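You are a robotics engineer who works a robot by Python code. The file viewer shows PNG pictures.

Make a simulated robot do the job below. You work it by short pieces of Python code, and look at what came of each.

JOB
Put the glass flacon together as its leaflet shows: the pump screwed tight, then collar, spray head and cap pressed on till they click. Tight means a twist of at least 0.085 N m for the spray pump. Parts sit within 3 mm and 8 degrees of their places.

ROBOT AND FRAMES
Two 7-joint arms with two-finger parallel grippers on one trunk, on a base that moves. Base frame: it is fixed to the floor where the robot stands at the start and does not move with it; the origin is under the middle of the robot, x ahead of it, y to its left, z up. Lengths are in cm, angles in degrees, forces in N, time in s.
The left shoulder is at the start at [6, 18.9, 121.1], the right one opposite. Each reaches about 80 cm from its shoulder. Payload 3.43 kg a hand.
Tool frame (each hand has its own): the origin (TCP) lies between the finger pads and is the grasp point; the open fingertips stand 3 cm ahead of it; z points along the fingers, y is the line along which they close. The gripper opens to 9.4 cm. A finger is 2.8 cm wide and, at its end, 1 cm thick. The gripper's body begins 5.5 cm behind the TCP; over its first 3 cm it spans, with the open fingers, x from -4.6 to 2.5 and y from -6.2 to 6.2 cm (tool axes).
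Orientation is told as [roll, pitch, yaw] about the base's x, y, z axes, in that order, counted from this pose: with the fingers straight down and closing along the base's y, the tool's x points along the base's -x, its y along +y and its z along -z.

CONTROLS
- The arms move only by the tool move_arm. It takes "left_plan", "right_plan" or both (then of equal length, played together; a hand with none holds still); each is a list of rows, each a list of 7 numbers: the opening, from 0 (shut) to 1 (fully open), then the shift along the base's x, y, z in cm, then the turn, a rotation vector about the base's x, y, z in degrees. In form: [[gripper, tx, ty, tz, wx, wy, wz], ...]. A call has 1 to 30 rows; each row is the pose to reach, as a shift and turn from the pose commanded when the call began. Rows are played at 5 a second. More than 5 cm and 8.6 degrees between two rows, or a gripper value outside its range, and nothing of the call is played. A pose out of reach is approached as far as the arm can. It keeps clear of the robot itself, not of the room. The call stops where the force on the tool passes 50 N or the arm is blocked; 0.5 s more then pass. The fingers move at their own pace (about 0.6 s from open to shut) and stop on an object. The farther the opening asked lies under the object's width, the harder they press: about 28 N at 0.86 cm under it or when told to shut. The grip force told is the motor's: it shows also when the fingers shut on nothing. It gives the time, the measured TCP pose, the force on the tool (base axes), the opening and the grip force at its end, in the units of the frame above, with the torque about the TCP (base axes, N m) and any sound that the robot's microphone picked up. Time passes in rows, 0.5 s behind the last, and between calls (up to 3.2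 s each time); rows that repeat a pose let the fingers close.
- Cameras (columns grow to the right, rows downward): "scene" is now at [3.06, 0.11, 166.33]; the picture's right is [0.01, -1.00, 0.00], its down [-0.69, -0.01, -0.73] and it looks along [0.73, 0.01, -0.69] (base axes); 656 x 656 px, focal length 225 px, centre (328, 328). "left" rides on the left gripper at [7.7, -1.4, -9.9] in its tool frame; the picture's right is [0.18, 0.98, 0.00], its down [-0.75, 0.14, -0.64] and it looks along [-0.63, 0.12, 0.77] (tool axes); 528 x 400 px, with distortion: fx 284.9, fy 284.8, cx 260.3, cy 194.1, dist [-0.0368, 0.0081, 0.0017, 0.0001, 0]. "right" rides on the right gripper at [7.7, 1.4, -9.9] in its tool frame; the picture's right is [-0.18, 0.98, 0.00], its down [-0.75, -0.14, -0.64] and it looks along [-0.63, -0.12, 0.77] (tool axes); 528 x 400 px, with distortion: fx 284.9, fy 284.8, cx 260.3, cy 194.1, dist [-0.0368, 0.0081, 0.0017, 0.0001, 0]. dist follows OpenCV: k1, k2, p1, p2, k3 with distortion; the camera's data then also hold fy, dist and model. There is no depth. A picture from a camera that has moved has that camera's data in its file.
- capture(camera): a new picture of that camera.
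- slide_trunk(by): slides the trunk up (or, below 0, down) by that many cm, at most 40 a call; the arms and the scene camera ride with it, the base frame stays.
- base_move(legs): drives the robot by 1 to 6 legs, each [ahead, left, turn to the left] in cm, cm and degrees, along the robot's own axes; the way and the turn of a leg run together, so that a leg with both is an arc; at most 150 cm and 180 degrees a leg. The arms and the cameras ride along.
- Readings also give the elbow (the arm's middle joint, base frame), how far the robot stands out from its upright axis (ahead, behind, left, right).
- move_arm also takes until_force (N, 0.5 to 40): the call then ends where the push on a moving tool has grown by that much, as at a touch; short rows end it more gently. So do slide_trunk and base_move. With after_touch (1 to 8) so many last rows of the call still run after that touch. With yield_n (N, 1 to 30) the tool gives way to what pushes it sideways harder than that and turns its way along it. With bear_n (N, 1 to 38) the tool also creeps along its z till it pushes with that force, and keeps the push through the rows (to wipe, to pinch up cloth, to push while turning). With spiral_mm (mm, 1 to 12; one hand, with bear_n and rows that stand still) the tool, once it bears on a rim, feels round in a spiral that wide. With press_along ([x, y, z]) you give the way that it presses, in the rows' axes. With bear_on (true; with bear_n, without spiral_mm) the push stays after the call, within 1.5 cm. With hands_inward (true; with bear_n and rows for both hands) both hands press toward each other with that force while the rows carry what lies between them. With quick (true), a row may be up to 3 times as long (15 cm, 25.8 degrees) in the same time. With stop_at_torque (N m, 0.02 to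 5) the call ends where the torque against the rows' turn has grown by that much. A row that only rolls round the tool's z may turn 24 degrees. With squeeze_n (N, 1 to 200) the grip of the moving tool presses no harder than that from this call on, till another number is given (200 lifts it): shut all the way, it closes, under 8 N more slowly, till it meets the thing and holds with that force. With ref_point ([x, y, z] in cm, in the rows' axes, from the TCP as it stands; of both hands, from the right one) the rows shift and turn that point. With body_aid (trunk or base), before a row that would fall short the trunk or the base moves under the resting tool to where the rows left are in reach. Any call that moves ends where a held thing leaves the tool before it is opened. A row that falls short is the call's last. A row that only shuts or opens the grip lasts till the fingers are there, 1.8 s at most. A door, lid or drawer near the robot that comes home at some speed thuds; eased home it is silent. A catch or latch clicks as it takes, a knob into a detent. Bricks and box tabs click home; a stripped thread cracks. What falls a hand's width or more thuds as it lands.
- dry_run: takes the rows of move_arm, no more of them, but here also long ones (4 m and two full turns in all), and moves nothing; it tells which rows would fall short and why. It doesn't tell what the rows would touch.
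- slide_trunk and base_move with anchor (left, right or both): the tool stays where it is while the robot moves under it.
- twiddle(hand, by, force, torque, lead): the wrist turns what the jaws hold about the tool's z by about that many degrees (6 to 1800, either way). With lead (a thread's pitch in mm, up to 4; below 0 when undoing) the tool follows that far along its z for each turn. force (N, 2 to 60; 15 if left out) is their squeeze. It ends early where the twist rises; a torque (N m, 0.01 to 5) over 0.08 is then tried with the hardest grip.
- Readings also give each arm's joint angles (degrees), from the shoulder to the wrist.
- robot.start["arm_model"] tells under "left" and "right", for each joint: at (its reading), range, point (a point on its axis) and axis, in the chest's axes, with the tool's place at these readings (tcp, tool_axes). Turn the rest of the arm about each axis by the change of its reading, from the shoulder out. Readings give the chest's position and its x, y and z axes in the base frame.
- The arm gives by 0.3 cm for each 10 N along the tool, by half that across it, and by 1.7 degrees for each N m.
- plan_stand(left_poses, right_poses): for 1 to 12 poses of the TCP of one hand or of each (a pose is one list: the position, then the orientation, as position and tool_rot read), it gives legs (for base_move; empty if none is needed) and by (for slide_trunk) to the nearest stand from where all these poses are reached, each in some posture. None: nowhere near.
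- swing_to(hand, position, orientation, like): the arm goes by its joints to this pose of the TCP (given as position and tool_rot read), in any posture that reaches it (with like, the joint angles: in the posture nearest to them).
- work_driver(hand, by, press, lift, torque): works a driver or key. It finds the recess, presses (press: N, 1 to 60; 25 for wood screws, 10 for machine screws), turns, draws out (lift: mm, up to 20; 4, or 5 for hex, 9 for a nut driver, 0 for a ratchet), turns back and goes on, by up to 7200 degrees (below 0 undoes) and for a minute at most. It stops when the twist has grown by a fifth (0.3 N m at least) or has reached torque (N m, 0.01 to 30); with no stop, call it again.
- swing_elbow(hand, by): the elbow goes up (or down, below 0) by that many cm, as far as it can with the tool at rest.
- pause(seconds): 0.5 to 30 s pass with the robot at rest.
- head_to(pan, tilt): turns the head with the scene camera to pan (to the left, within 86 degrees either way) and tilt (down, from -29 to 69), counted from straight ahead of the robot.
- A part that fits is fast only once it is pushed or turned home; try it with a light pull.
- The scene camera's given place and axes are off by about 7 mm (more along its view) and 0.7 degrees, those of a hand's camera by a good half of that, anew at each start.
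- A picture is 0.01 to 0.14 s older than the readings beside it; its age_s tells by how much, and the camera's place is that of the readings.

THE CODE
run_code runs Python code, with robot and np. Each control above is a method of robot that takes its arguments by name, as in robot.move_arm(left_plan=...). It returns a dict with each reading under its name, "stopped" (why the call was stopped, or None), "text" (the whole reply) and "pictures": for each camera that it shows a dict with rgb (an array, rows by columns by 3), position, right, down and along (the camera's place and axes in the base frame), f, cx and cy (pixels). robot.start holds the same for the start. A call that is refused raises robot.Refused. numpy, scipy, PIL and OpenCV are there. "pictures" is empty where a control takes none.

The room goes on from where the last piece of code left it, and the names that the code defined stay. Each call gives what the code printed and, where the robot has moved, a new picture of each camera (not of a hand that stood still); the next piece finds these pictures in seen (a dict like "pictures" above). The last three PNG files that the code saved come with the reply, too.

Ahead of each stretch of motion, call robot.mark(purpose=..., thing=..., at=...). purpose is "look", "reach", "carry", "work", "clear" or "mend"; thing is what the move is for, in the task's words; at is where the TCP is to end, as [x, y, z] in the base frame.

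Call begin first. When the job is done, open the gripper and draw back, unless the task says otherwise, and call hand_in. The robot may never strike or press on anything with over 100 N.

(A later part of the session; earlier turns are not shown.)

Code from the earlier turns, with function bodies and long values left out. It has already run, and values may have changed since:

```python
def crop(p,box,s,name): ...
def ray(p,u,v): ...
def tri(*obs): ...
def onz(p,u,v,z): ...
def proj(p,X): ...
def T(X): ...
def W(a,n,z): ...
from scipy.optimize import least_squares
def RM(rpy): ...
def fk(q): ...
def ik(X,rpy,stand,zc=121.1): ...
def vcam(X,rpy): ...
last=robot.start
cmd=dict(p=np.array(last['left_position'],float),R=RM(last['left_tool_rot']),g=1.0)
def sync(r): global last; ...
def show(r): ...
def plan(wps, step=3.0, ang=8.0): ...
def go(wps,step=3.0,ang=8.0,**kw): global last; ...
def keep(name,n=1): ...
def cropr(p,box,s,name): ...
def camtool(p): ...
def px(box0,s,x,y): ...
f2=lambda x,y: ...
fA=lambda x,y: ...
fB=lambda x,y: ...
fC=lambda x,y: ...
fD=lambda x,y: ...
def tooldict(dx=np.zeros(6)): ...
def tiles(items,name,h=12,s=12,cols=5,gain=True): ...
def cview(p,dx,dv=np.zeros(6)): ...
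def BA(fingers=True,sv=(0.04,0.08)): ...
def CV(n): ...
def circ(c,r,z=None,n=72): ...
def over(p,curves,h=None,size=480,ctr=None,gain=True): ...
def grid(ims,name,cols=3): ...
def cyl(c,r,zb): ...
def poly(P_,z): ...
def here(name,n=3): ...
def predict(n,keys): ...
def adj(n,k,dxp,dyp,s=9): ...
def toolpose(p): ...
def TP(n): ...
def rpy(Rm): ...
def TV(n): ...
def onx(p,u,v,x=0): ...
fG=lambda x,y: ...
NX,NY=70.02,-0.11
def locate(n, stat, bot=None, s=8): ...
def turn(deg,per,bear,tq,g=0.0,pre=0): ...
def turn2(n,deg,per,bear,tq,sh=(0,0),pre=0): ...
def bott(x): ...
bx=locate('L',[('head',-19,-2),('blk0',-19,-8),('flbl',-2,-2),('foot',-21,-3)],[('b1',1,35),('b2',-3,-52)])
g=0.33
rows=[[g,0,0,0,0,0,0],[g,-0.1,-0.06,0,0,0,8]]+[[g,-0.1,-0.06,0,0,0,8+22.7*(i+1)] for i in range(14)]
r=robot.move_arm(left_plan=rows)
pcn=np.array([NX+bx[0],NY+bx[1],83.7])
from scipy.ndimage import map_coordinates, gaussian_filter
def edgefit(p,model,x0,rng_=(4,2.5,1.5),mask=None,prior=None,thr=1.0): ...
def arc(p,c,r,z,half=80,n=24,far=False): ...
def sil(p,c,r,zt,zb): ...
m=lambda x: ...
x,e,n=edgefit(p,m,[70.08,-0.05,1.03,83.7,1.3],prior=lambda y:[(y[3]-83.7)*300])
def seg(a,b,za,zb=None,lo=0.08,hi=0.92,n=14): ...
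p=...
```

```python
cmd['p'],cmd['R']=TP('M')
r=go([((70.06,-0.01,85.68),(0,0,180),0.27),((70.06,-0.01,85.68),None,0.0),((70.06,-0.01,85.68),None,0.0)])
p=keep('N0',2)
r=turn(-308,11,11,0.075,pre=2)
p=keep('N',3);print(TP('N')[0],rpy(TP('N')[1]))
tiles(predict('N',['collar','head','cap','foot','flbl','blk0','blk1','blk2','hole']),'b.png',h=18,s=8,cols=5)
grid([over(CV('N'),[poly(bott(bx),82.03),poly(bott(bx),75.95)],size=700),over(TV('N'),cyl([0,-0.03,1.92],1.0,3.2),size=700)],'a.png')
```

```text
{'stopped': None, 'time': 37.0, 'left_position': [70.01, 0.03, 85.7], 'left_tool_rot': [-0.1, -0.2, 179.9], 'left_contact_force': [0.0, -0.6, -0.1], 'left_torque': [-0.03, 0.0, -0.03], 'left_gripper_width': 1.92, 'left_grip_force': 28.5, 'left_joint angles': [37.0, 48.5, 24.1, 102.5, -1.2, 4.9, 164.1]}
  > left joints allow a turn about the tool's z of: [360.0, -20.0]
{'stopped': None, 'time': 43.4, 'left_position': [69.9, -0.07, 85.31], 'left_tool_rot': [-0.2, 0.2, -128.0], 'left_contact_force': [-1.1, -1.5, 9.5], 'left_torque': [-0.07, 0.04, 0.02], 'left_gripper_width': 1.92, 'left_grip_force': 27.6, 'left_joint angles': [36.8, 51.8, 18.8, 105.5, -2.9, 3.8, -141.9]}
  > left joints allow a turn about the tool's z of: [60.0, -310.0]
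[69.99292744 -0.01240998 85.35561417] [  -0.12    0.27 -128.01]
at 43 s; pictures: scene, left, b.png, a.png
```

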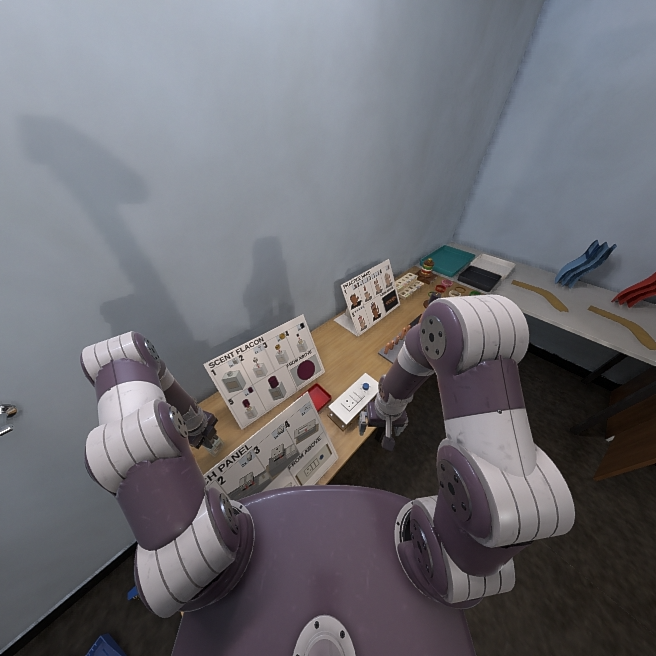

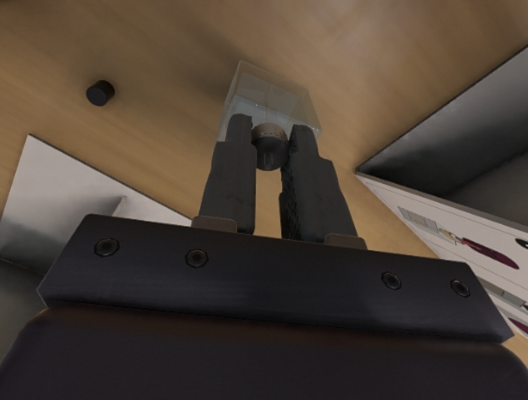

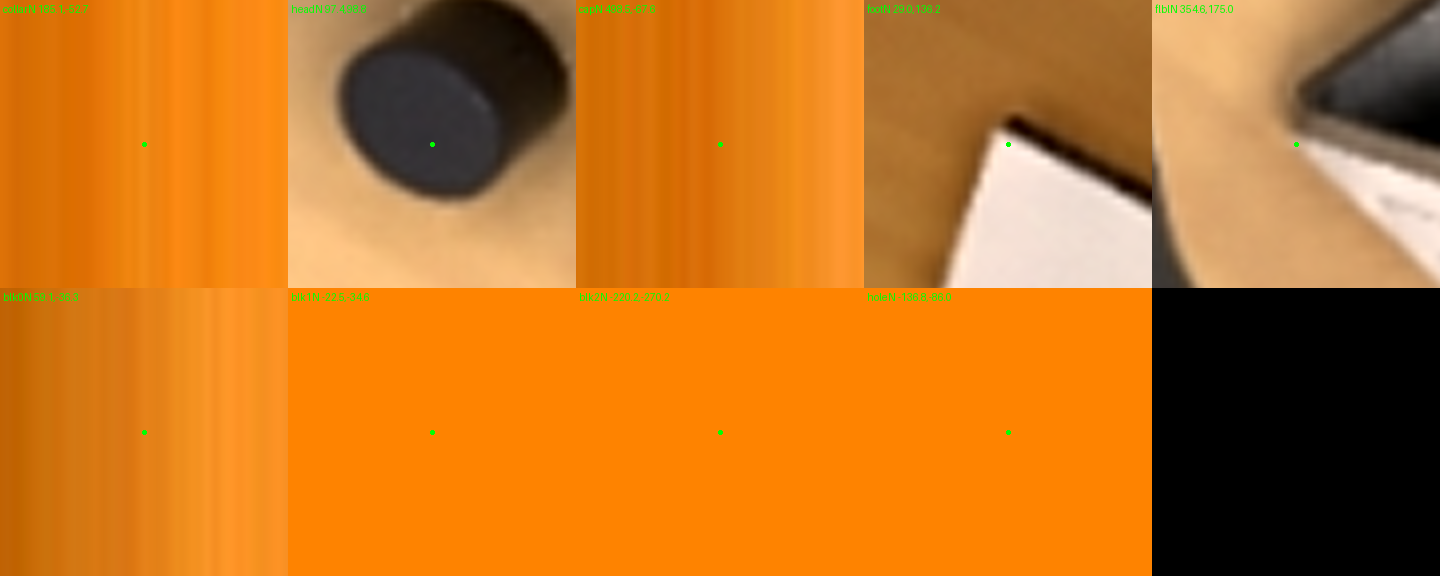

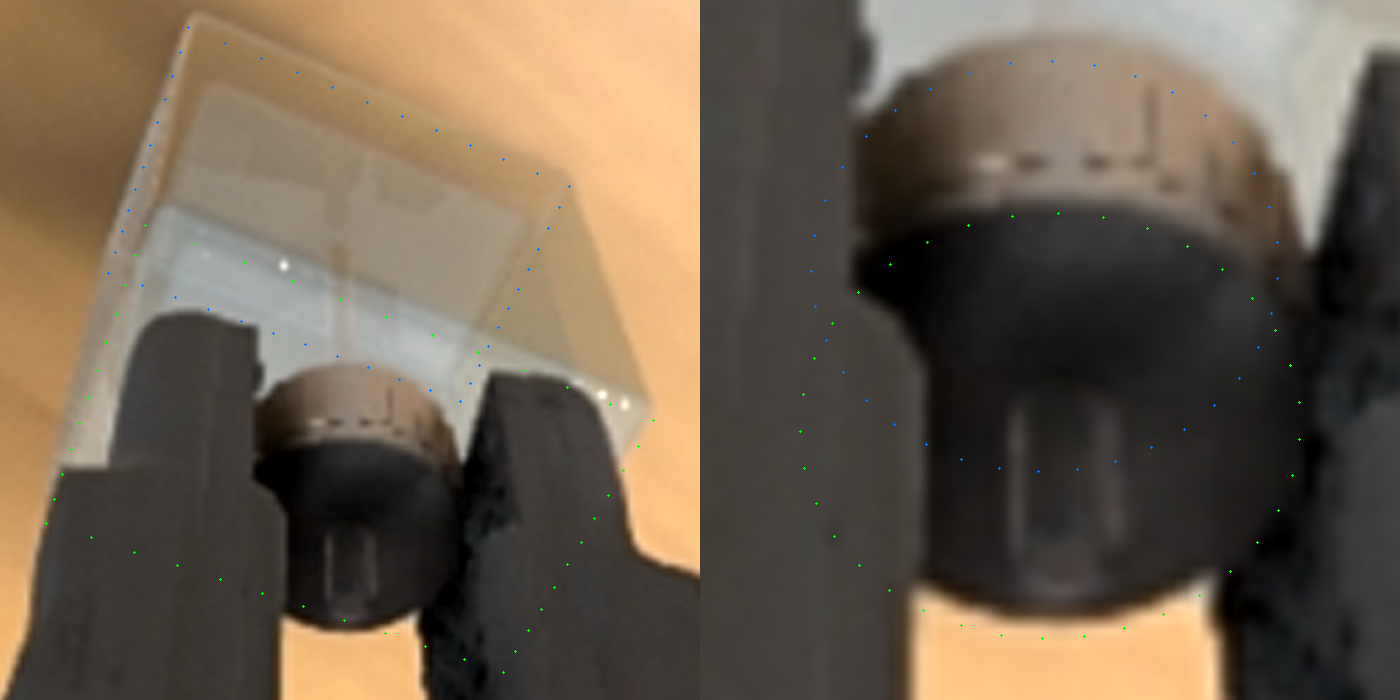

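```python
locate('N',[('head',-11,-19),('foot',-10,-17),('flbl',3,-9)])
robot.mark(purpose='work',thing='spray pump',at=[70.05,-0.01,85.35])
g=0.33
rows=[[g,0,0,0.3,0,0,0],[g,0,0,0.35,0,0,8]]+[[g,0,0,0.35,0,0,8+23*(i+1)] for i in range(10)]
r=robot.move_arm(left_plan=rows);sync(r);show(r);cmd['g']=g
p=keep('O',3);print(TP('O')[0],rpy(TP('O')[1]))
tiles(predict('O',['collar','head','cap','foot','blk0','blk1','blk2','hole']),'b.png',h=18,s=8,cols=5)
grid([over(CV('O'),[poly(bott(bx),82.03),poly(bott(bx),75.95)],size=700),over(CV('O'),cyl([70.05,-0.01,83.45],1.03,82.15),size=700)],'a.png')
```

```text
hand [69.94 -0.15 85.34] [  -0.15    0.23 -127.95] chi2 3.7
{'stopped': None, 'time': 46.3, 'left_position': [69.98, -0.01, 85.35], 'left_tool_rot': [-0.2, 0.4, 110.0], 'left_contact_force': [-0.6, -0.2, -0.4], 'left_torque': [0.01, 0.02, -0.01], 'left_gripper_width': 3.13, 'left_grip_force': 0.1, 'left_joint angles': [37.2, 64.3, -5.4, 120.0, 32.8, 0.8, 59.9]}
  > left joints allow a turn about the tool's z of: [280.0, -110.0]
[69.97533649 -0.02959353 85.40889826] [ -0.22   0.42 109.94]
at 46 s; pictures: scene, left, b.png, a.png
```

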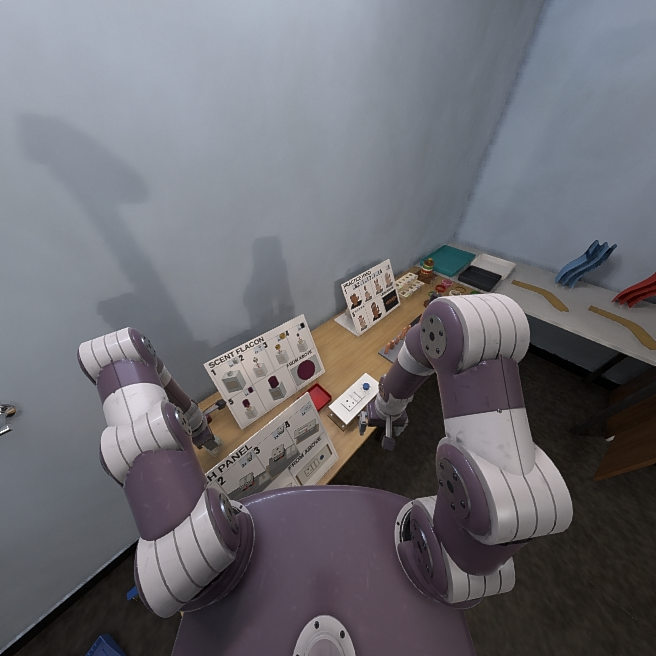

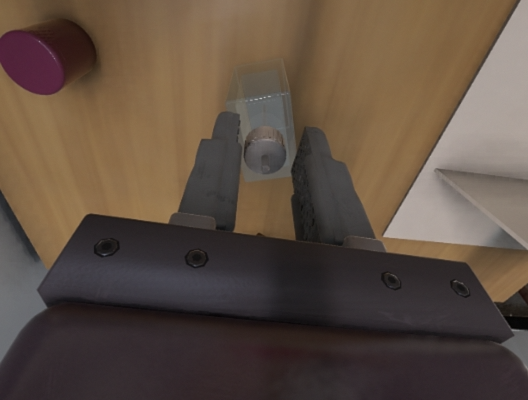

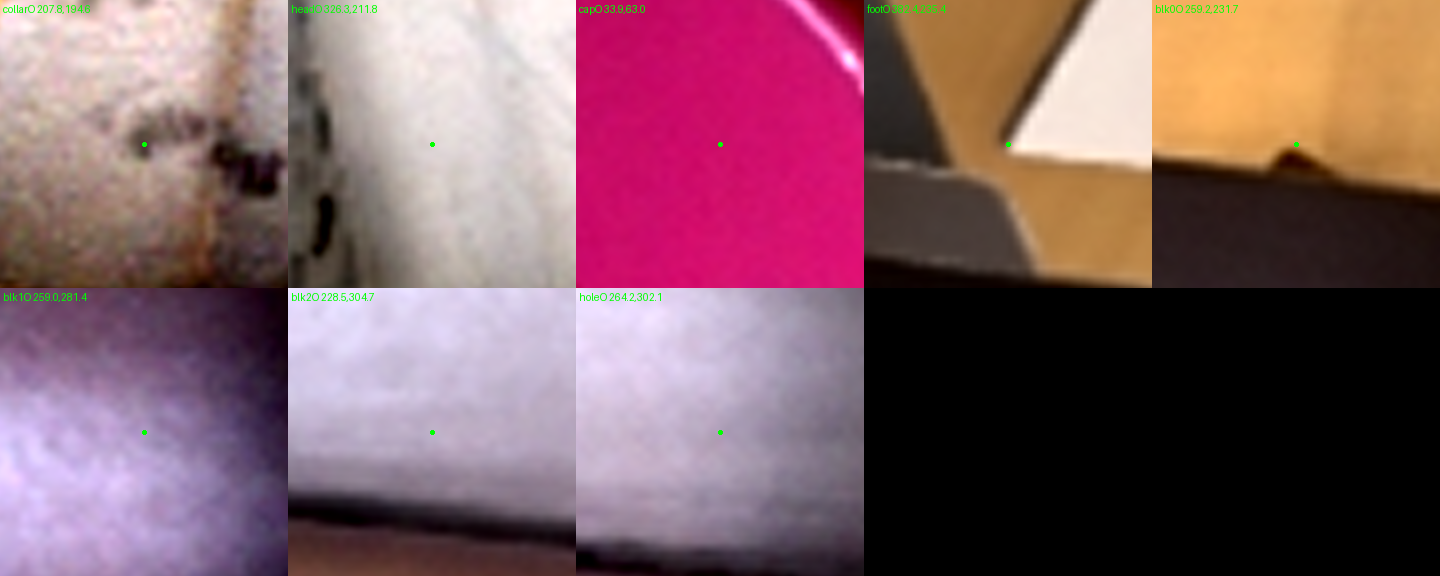

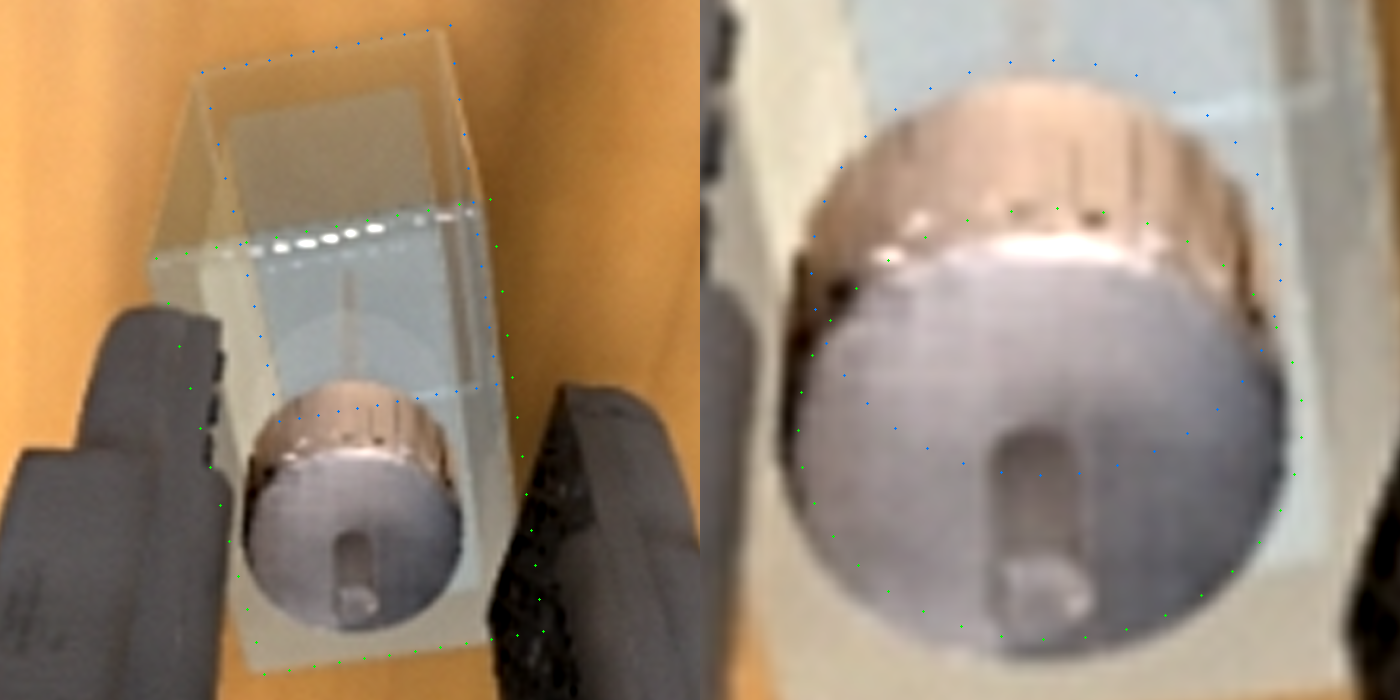

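```python
print(last['chest position'],last['left_elbow'],last['right_position'])
locate('O',[('foot',0,7),('blk0',-4,3)])
p=CV('O')
def box(x,w=4.98,d=3.12):
    c,s=np.cos(np.radians(x[2])),np.sin(np.radians(x[2]));e1=np.array([c,s])*w/2;e2=np.array([-s,c])*d/2;o=np.array(x[:2])
    return [o+e1+e2,o-e1+e2,o-e1-e2,o+e1-e2]
d_=bott(bx)[0]-bott(bx)[1];ang=np.degrees(np.arctan2(d_[1],d_[0]));print(ang)
def mb(x):
    b=box(x,x[3],x[4]);return [seg(b[0],b[3],75.95),seg(b[0],b[0],75.95,82.03),seg(b[1],b[2],82.03),seg(b[2],b[3],82.03,lo=0.45),seg(b[3],b[3],75.95,82.03),seg(b[0],b[1],82.03,lo=0.02,hi=0.1,n=4),seg(b[0],b[1],82.03,lo=0.8,hi=0.97,n=5)]
xb,e,n=edgefit(p,mb,[70,-0.04,ang,4.98,3.12],rng_=(2.5,1.5,1.2));print(xb.round(2),e,n)
for zt_ in (83.3,83.45,83.6):
    x,e,n=edgefit(p,m,[70.05,0.05,1.03,zt_,1.3],prior=lambda y:[(y[3]-zt_)*300]);print(x.round(2),e,n)
grid([over(p,mb(xb),size=900)],'a.png')
```

```text
[25.57, -25.54, 120.68] [65.91, -0.95, 132.92] [49.22, -51.15, 99.84]
hand [69.96 -0.05 85.36] [ -0.24   0.44 109.97] chi2 1.2
-48.95429879001001
[ 70.04   0.04 -49.66   4.84   3.16] 0.1 76
[70.01  0.14  1.05 83.3   1.3 ] 0.1 55
[70.06  0.06  1.04 83.45  1.28] 0.1 55
[70.11 -0.02  1.03 83.6   1.26] 0.1 55
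at 46 s; pictures: a.png
```

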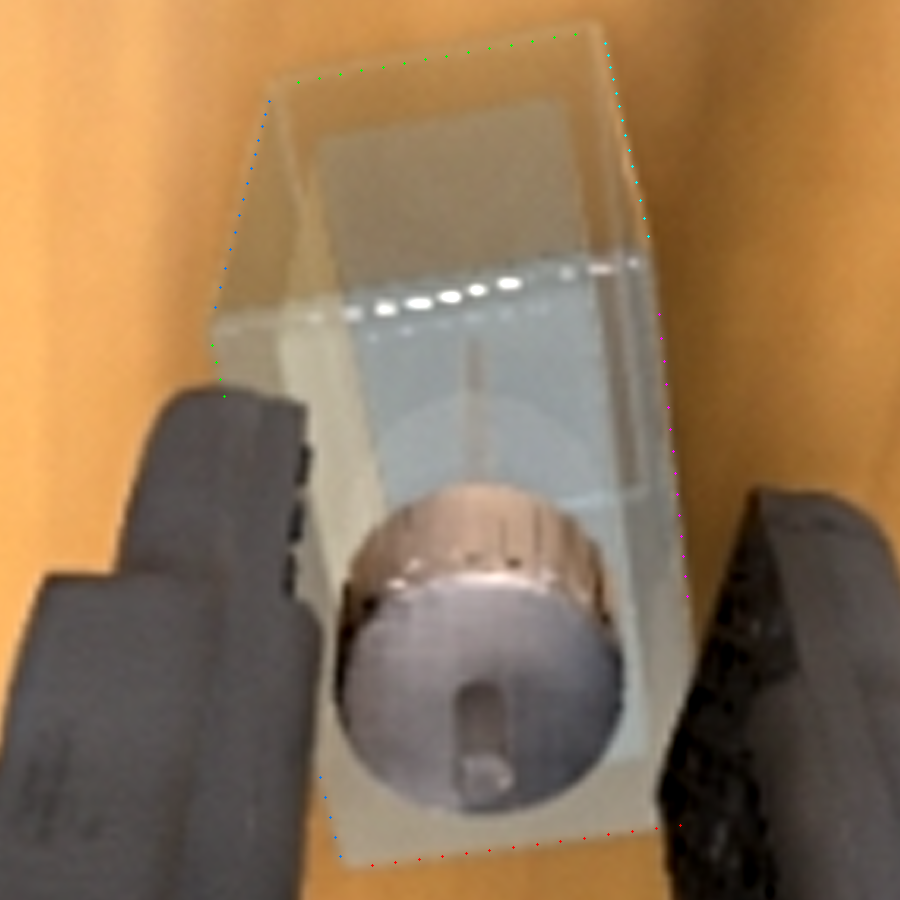

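```python
cmd['p'],cmd['R']=TP('O')
r=go([((70.06,0.05,85.52),(0,0,110),0.27),((70.06,0.05,85.52),None,0.0),((70.06,0.05,85.52),None,0.0)])
p=keep('P0',2)
r=turn(-210,7.5,11,0.07,pre=2)
p=keep('P',3);print(TP('P')[0],rpy(TP('P')[1]))
bb=box(xb,4.9,3.16)
grid([over(CV('P'),[poly(bb,82.03),poly(bb,75.95)],size=700),over(TV('P0'),cyl([0,-0.03,2.05],1.03,3.35),size=700),over(TV('P'),cyl([0,-0.03,2.05],1.03,3.35),size=700)],'a.png')
```

```text
{'stopped': None, 'time': 47.1, 'left_position': [70.12, 0.06, 85.44], 'left_tool_rot': [-0.3, 0.5, 109.8], 'left_contact_force': [0.5, 0.6, -0.2], 'left_torque': [0.02, 0.01, 0.01], 'left_gripper_width': 1.95, 'left_grip_force': 28.1, 'left_joint angles': [37.4, 66.2, -9.6, 121.9, 27.6, 1.2, 64.7]}
  > left joints allow a turn about the tool's z of: [280.0, -90.0]
{'stopped': 'stopped in row 21 (left hand): the torque grew by the amount asked; the commanded pose is now the measured one', 'time': 51.8, 'left_position': [70.27, 0.25, 85.29], 'left_tool_rot': [0.1, 0.0, -20.6], 'left_contact_force': [0.2, 0.0, 1.3], 'left_torque': [0.0, -0.03, 0.01], 'left_gripper_width': 1.92, 'left_grip_force': 27.7, 'left_joint angles': [37.0, 66.7, -9.9, 121.5, -3.6, 1.7, -34.0]}
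  > left joints allow a turn about the tool's z of: [150.0, -210.0]
  > stopped in row 21 (left hand): the torque grew by the amount asked; the commanded pose is now the measured one
[70.22945062  0.21303167 85.34492989] [  0.13   0.03 -20.57]
at 52 s; pictures: scene, left
```

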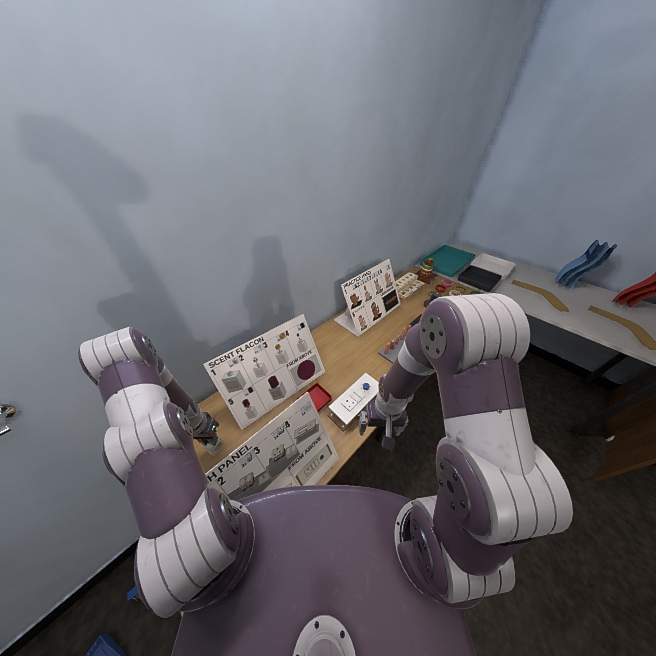

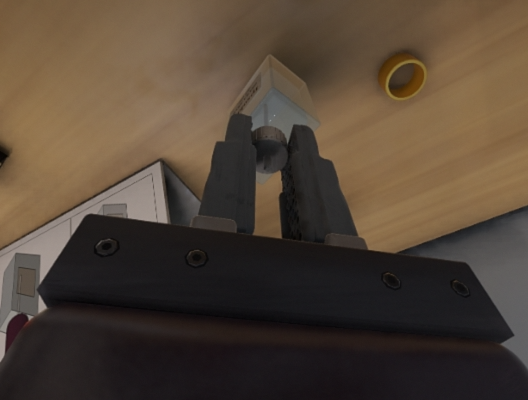

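```python
grid([over(CV('P'),[poly(bb,82.03),poly(bb,75.95)],size=900)],'a.png')
grid([over(TV('P0'),cyl([0,-0.03,2.05],1.03,3.35),size=500),over(TV('P'),cyl([0,-0.03,2.05],1.03,3.35),size=500)],'b.png')
tiles(predict('P',['collar','flbl']),'c.png',h=30,s=8,cols=2)
```

```text
at 52 s; pictures: a.png, b.png, c.png
```

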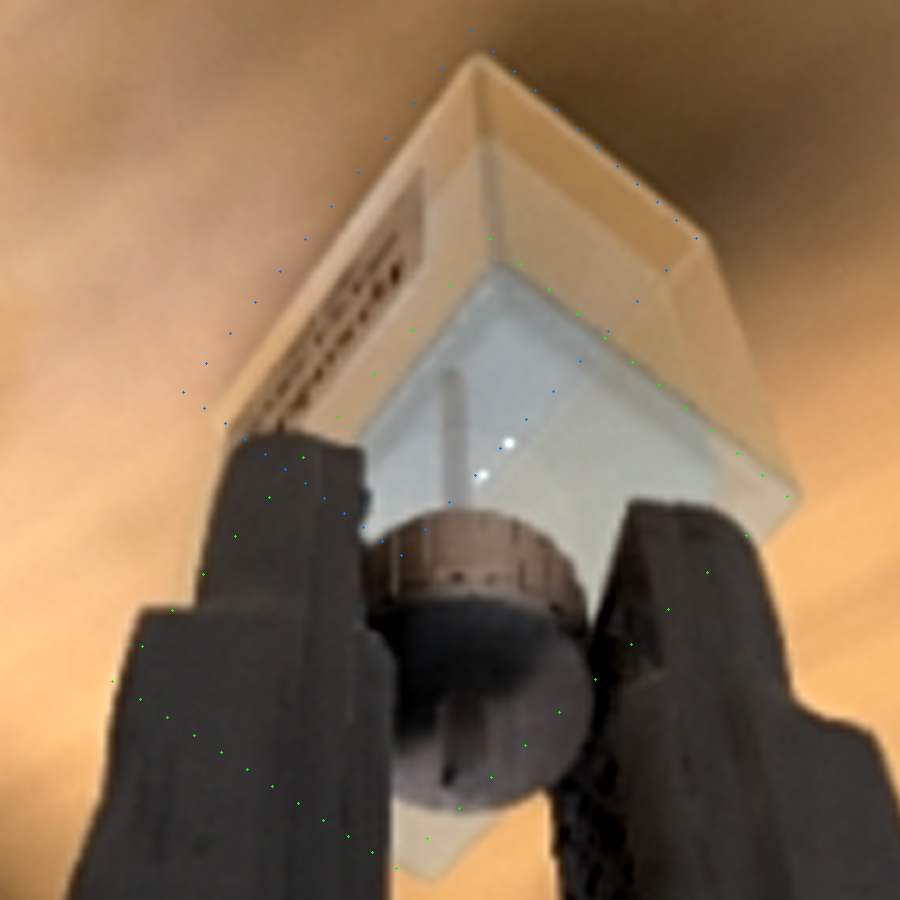

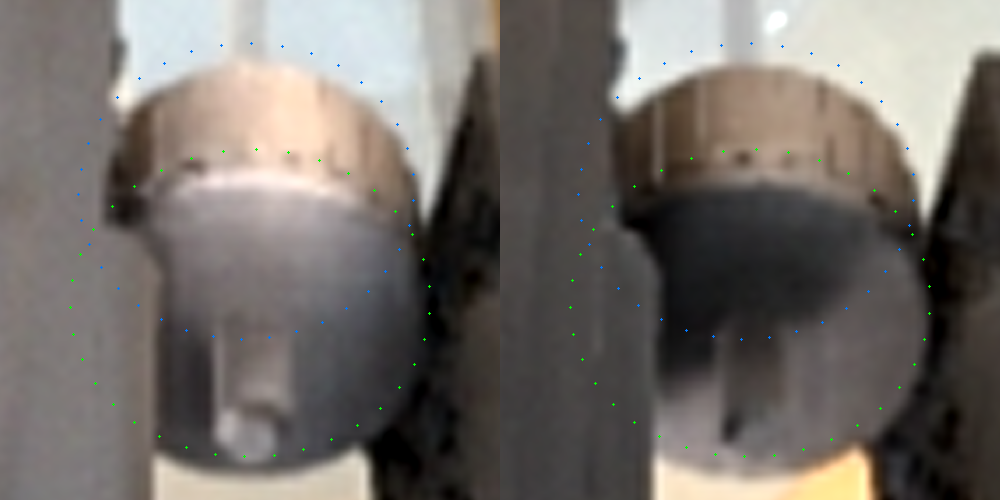

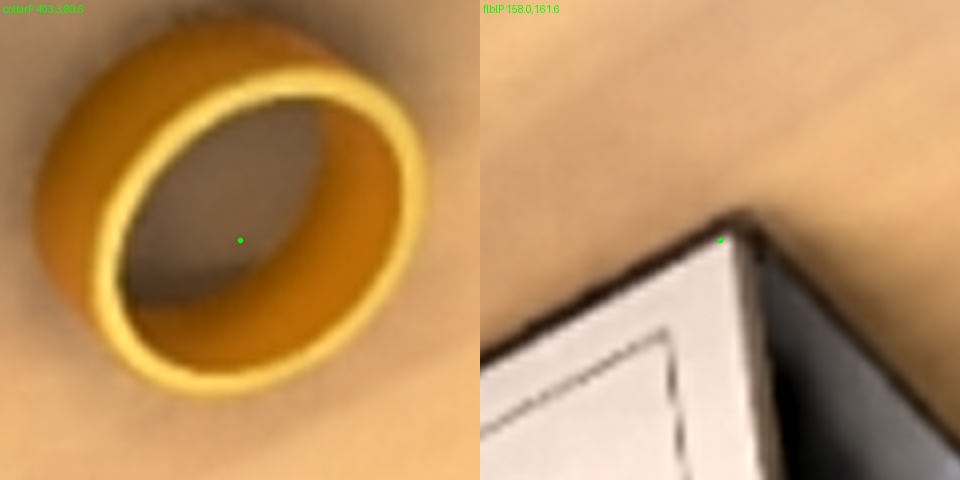

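```python
rows=[[0,0,0,0,0,0,0]]*3+[[0,0,0,0,0,0,-1.2*(i+1)] for i in range(22)]+[[0,0,0,0,0,0,-1.2*22]]*3
r=robot.move_arm(left_plan=rows,bear_n=16,stop_at_torque=0.13);sync(r);show(r)
p=keep('Q',3);print(TP('Q')[0],rpy(TP('Q')[1]))
grid([over(CV(n),[poly(bb,82.03),poly(bb,75.95)],size=750) for n in 'PQ'],'a.png')
grid([over(TV(n),cyl([0,-0.03,2.05],1.03,3.35),size=500) for n in 'PQ'],'b.png')
```

```text
{'stopped': 'stopped in row 12 (left hand): the torque grew by the amount asked; the commanded pose is now the measured one', 'time': 55.9, 'left_position': [70.26, 0.19, 85.21], 'left_tool_rot': [0.4, -0.2, -29.5], 'left_contact_force': [2.3, -1.3, 1.1], 'left_torque': [0.0, -0.01, -0.01], 'left_gripper_width': 1.92, 'left_grip_force': 27.9, 'left_joint angles': [37.0, 66.3, -8.9, 121.2, -11.8, 0.9, -34.7]}
  > left joints allow a turn about the tool's z of: [160.0, -230.0]
  > stopped in row 12 (left hand): the torque grew by the amount asked; the commanded pose is now the measured one
[70.25147667  0.15196852 85.27674399] [  0.43  -0.17 -29.49]
at 56 s; pictures: scene, left, a.png, b.png
```

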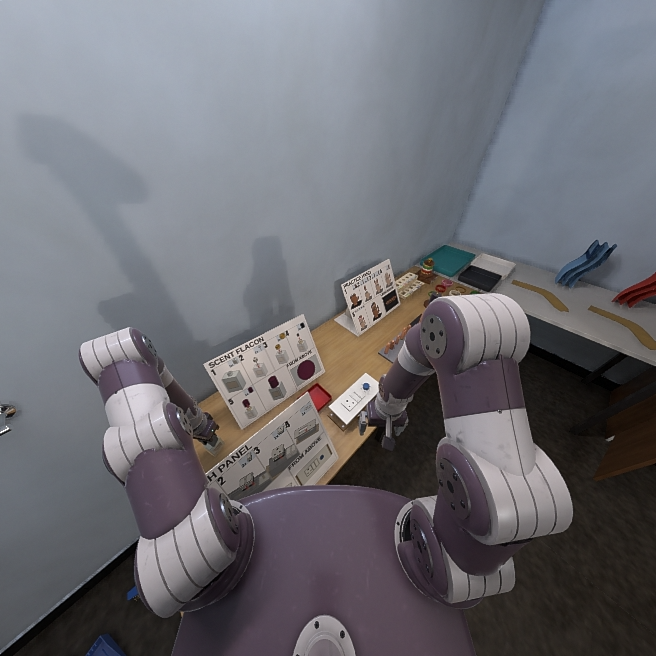

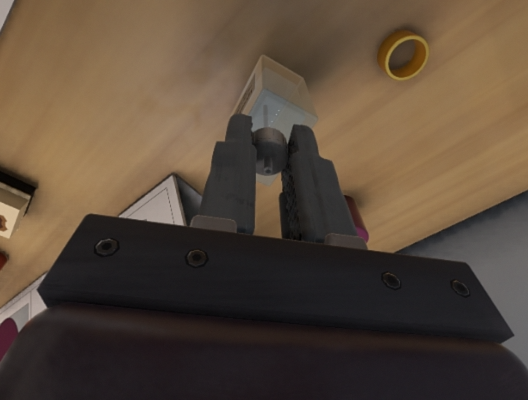

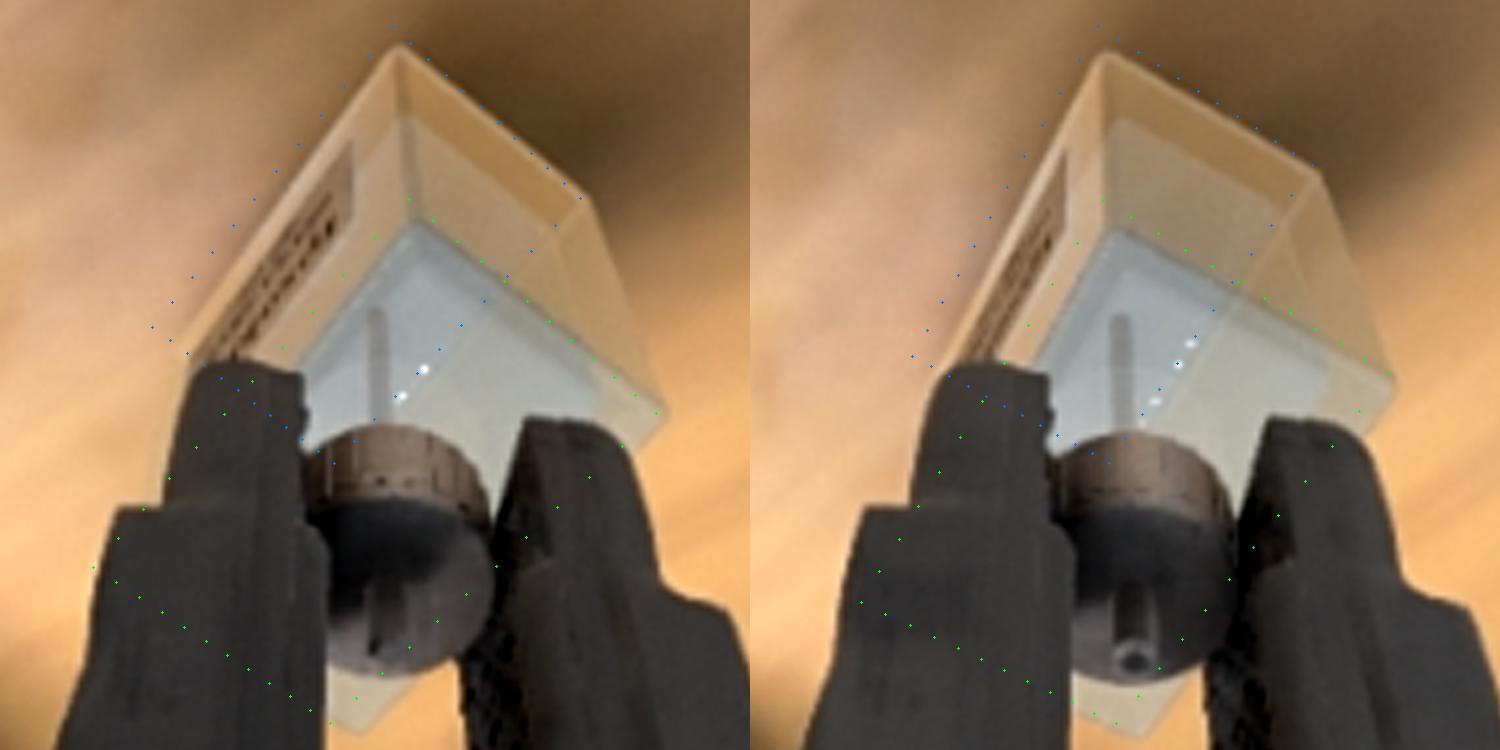

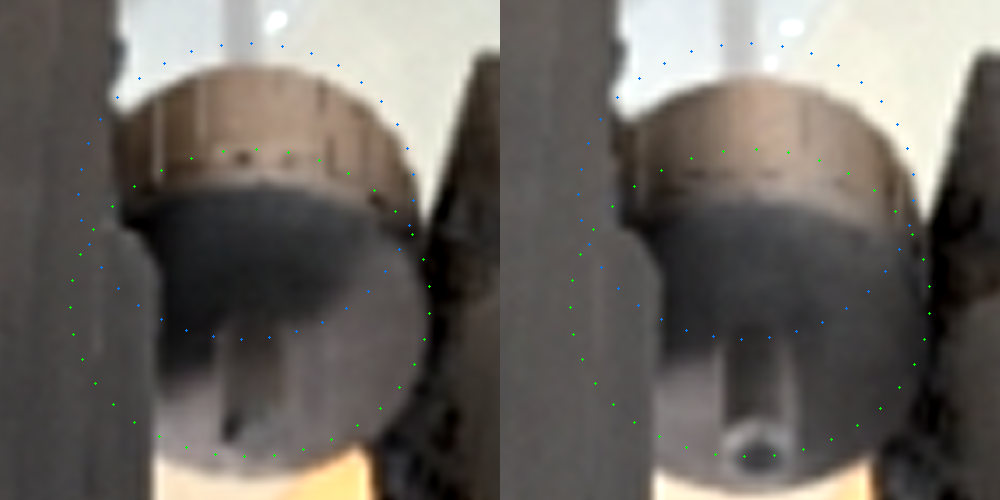

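```python
def ringfit(n,x0,zt):
    p=CV(n)
    mm=lambda x:[arc(p,x[:2],x[2],zt,85,30,True),arc(p,x[:2],x[3],zt,70,24),arc(p,x[:2],x[2],x[4],60,20)]
    return edgefit(p,mm,x0),mm
for n_ in 'CHIM': print(n_,[np.round(a,2) for a in ringfit(n_,[70.07,9.06,1.27,1.07,75.95],77.17)[0]])
tiles(predict('Q',['collar','flbl']),'c.png',h=30,s=8,cols=2)
locate('P',[('collar',19,-11),('flbl',11,-12)])
ims=[]
for n_ in 'PQ':
    p=CV(n_)
    def mb2(x):
        b=box(x,x[3],x[4]);zb,zs=75.95+x[5],82.03+x[5]
        return [seg(b[1],b[2],zb),seg(b[2],b[3],zb,hi=0.85),seg(b[1],b[1],zb,zs),seg(b[1],b[2],zs),seg(b[2],b[3],zs,hi=0.35,n=6),seg(b[1],b[0],zs,lo=0.02,hi=0.09,n=4),seg(b[1],b[0],zs,lo=0.87,hi=0.98,n=5),seg(b[0],b[3],zs,lo=0.03,hi=0.12,n=4)]
    x,e,n=edgefit(p,mb2,[70.3,0.2,-50,4.9,3.16,0],rng_=(3,2,1.2),prior=lambda y:[(y[3]-4.88)*100,(y[4]-3.16)*100]);t,Rm=TP(n_)
    print(n_,x.round(2),e,n,'shoulder in tool',(Rm.T@(np.r_[x[:2],82.03+x[5]]-t)).round(2),t.round(2));ims.append(over(p,mb2(x),size=750))
grid(ims,'a.png')
```

```text
C [array([70.09,  9.09,  1.1 ,  1.08, 75.13]), np.float64(0.1), np.int64(74)]
H [array([70.  ,  9.07,  1.1 ,  1.08, 75.09]), np.float64(0.09), np.int64(74)]
I [array([69.98,  9.1 ,  1.1 ,  1.09, 75.2 ]), np.float64(0.1), np.int64(74)]
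M [array([69.96,  9.13,  1.1 ,  1.1 , 75.2 ]), np.float64(0.1), np.int64(73)]
hand [70.29  0.09 85.37] [  0.08  -0.02 -20.55] chi2 3.2
P [ 70.23   0.07 -46.52   4.88   3.11   0.21] 0.12 74 shoulder in tool [ 0.05 -0.05  3.13] [70.29  0.09 85.37]
Q [ 70.24   0.15 -47.19   4.88   3.16   0.17] 0.19 73 shoulder in tool [ 0.02 -0.03  3.08] [70.25  0.15 85.28]
at 56 s; pictures: c.png, a.png
```

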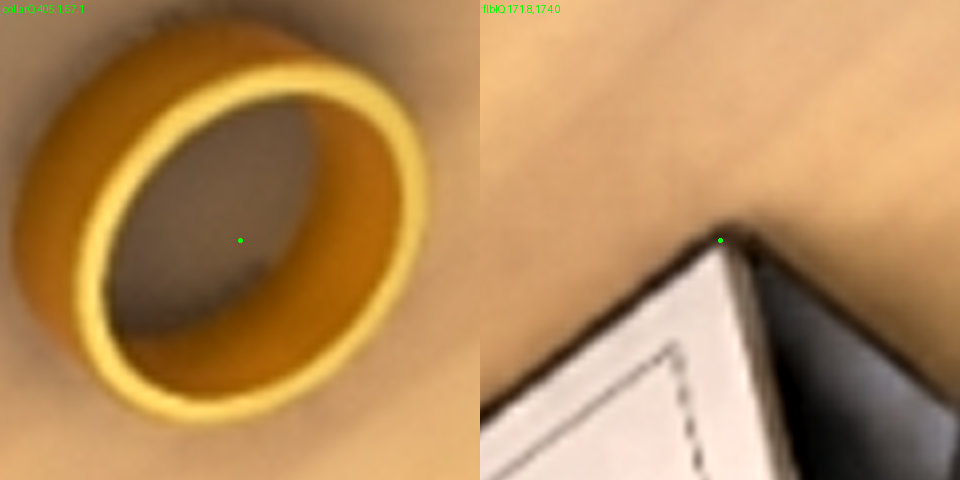

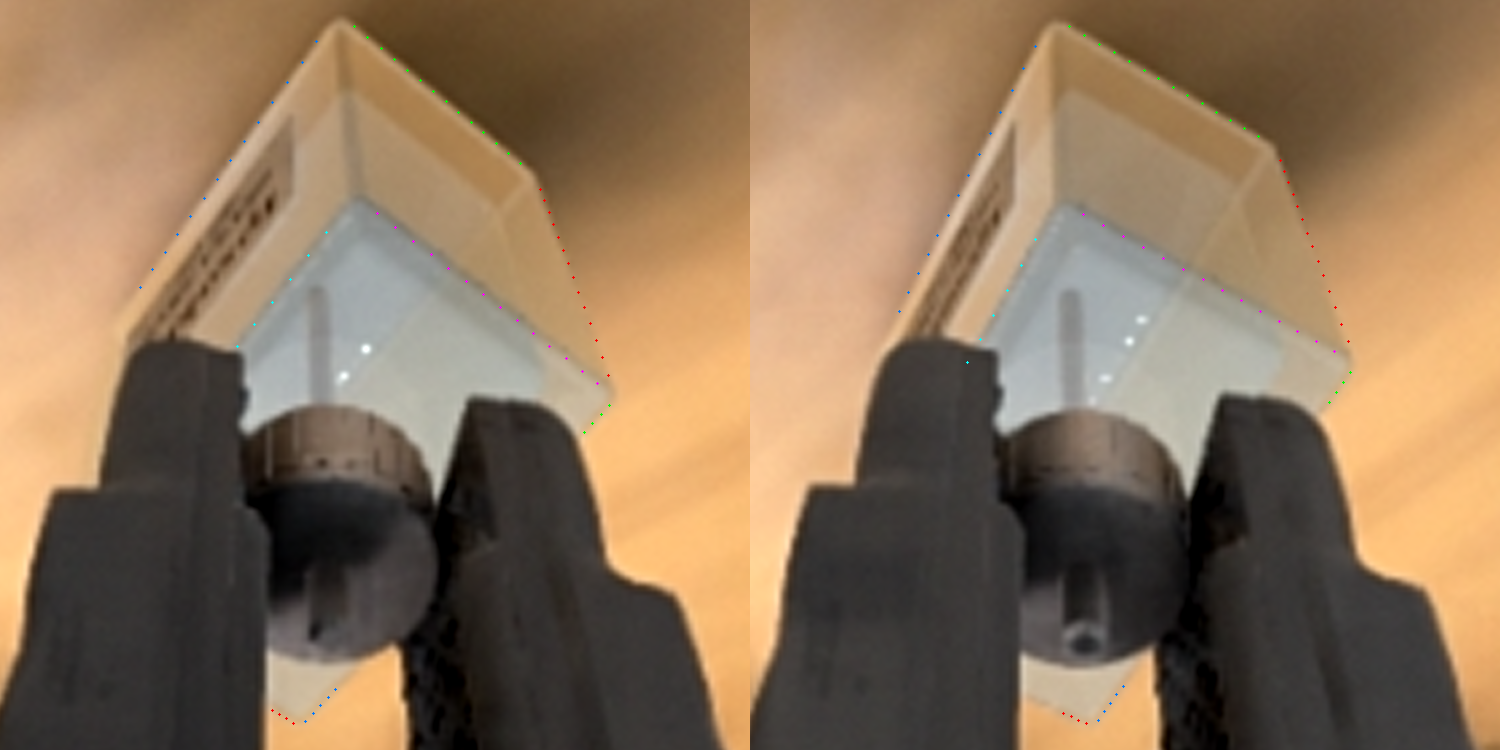

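```python
robot.mark(purpose='work',thing='spray pump',at=[70.24,0.13,85.6])
r=robot.move_arm(left_plan=[[0.28,0,0,0,0,0,0],[0.28,0,0,0.35,0,0,0],[0,0,0,0.35,0,0,0]]);sync(r);show(r)
p=keep('R0',3)
rows=[[0,0,0,0,0,0,0]]*3+[[0,0,0,0,0,0,-1.0*(i+1)] for i in range(6)]+[[0,0,0,0,0,0,-6.0]]*2
r=robot.move_arm(left_plan=rows,bear_n=11,stop_at_torque=0.19);sync(r);show(r)
p=keep('R',3);print(TP('R')[0],rpy(TP('R')[1]))
bb=box([70.24,0.13,-47.2],4.88,3.16)
grid([over(CV(n),[poly(bb,82.15),poly(bb,76.1)],size=750) for n in ('R0','R')],'a.png')
grid([over(TV(n),cyl([0,-0.03,2.05],1.03,3.35),size=500) for n in ('R0','R')],'b.png')
```

```text
{'stopped': None, 'time': 56.7, 'left_position': [70.2, 0.07, 85.36], 'left_tool_rot': [0.4, 0.0, -29.4], 'left_contact_force': [-0.5, 0.9, 0.4], 'left_torque': [0.01, 0.0, 0.0], 'left_gripper_width': 1.92, 'left_grip_force': 28.3, 'left_joint angles': [36.9, 66.1, -9.1, 121.4, -10.8, 1.3, -35.5]}
  > left joints allow a turn about the tool's z of: [150.0, -230.0]
{'stopped': None, 'time': 59.9, 'left_position': [70.23, 0.17, 85.15], 'left_tool_rot': [0.8, -0.5, -35.2], 'left_contact_force': [1.4, 0.1, 11.3], 'left_torque': [-0.08, 0.0, 0.1], 'left_gripper_width': 1.91, 'left_grip_force': 28.3, 'left_joint angles': [37.1, 66.2, -8.6, 121.2, -13.9, 0.1, -38.4]}
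  > left joints allow a turn about the tool's z of: [170.0, -240.0]
[70.21530409  0.13897369 85.22105835] [  0.75  -0.54 -35.22]
at 60 s; pictures: scene, left, a.png, b.png
```

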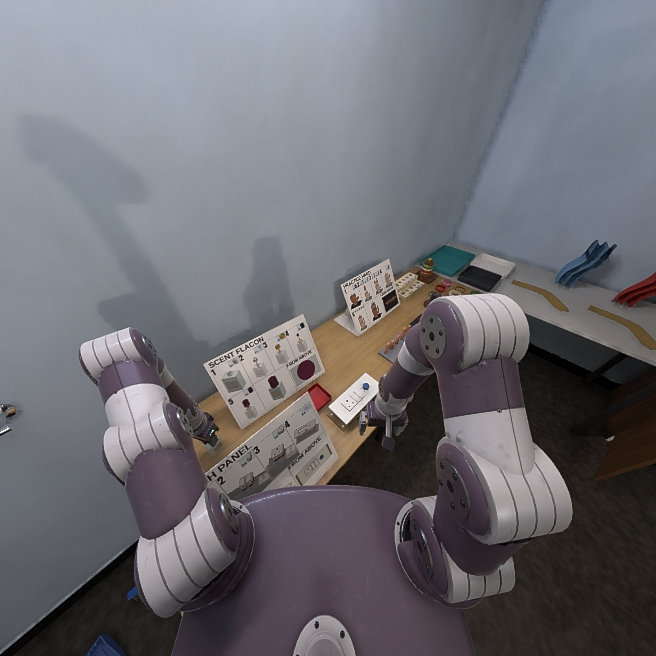

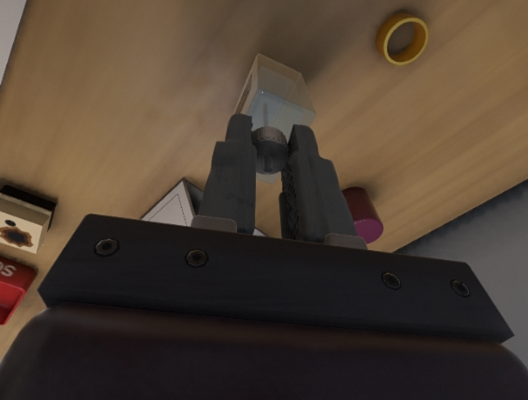

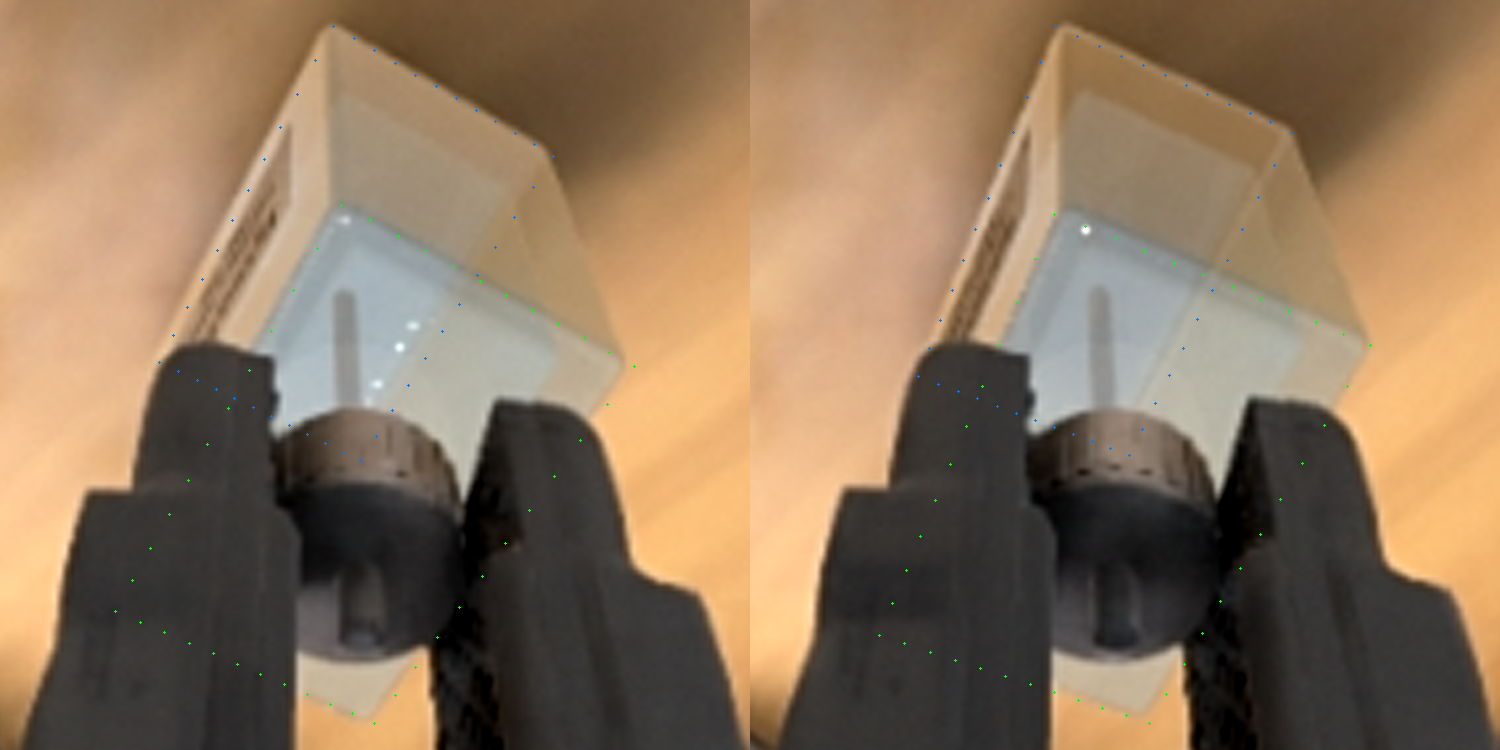

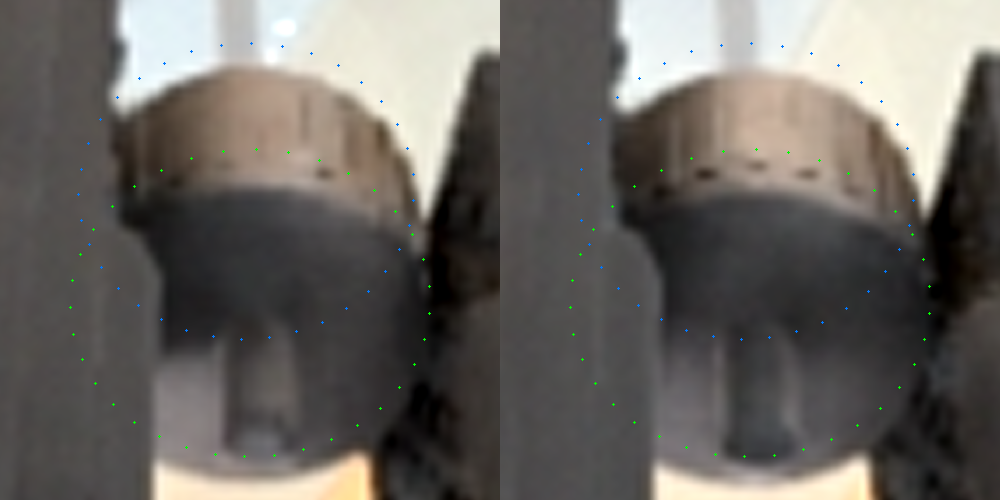

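```python
r=robot.pause(seconds=1.0);print(r['text'])
```

```text
time: 60.9
left_position: [70.23, 0.17, 85.15]
left_tool_rot: [0.8, -0.5, -35.2]
left_contact_force: [0.4, -0.3, 11.7]
left_mean force: [0.66, -0.49, 11.98]
left_torque: [-0.08, 0.0, 0.05]
left_gripper_width: 1.91
left_grip_force: 28.3
left_joint angles: [37.1, 66.2, -8.6, 121.2, -14.0, 0.1, -38.4]
left_elbow: [66.03, -0.99, 132.72]
right_position: [49.15, -51.16, 99.72]
right_tool_rot: [0.0, 0.2, -20.0]
right_contact_force: [0.1, -0.1, 0.1]
right_mean force: [0.14, -0.27, -0.05]
right_torque: [-0.03, -0.04, 0.01]
right_gripper_width: 9.38
right_grip_force: 0.0
right_joint angles: [-6.7, 14.8, 24.4, 130.0, 0.0, 10.9, 6.7]
right_elbow: [40.86, -49.29, 146.31]
trunk travel left (down, up): [-78.0, 21.0]
robot x, y, heading: [25.19, -25.64, -20.0]
stands out: [39.1, 25.8, 45.2, 26.1]
chest position: [25.54, -25.56, 120.8]
chest axes: [[0.9395, -0.3425, -0.0008], [0.3425, 0.9395, 0.0], [0.0007, -0.0002, 1.0]]
head pan, tilt: [0.6, 43.4]
at 61 s; pictures: scene
```

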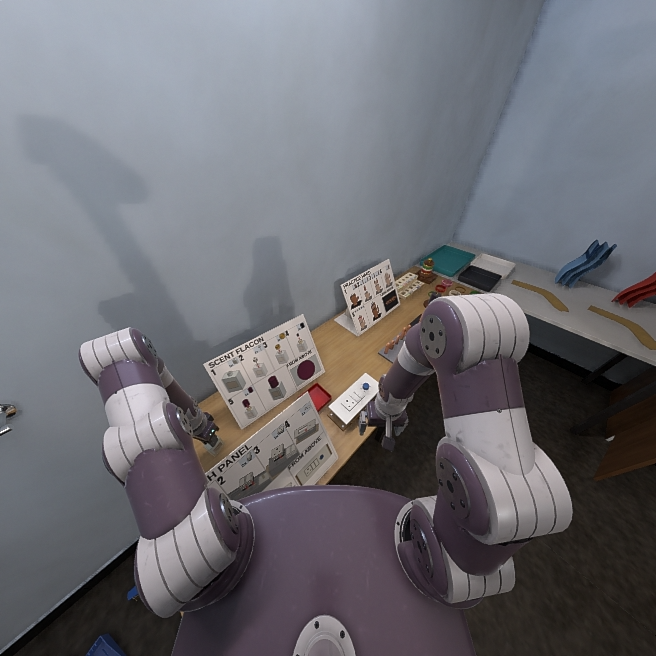

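```python
rows=[[0,0,0,0,0,0,0]]*1+[[0,0,0,0,0,0,-2.5*(i+1)] for i in range(10)]
r=robot.move_arm(left_plan=rows,bear_n=8,stop_at_torque=0.10);sync(r);show(r)
p=keep('S',3);print(TP('S')[0],rpy(TP('S')[1]))
grid([over(CV(n),[poly(bb,82.15),poly(bb,76.1)],size=750) for n in ('R','S')],'a.png')
grid([over(TV(n),cyl([0,-0.03,2.05],1.03,3.35),size=500) for n in ('Q','R','S')],'b.png')
```

```text
{'stopped': None, 'time': 64.7, 'left_position': [70.25, 0.01, 85.28], 'left_tool_rot': [1.0, -0.3, -60.1], 'left_contact_force': [0.8, -0.6, 7.6], 'left_torque': [-0.08, 0.07, 0.12], 'left_gripper_width': 1.91, 'left_grip_force': 27.5, 'left_joint angles': [37.0, 66.6, -9.3, 121.9, -27.2, -0.2, -49.8]}
  > left joints allow a turn about the tool's z of: [110.0, -290.0]
[70.16826976  0.06845917 85.20121312] [  0.98  -0.27 -60.1 ]
at 65 s; pictures: scene, left, a.png, b.png
```

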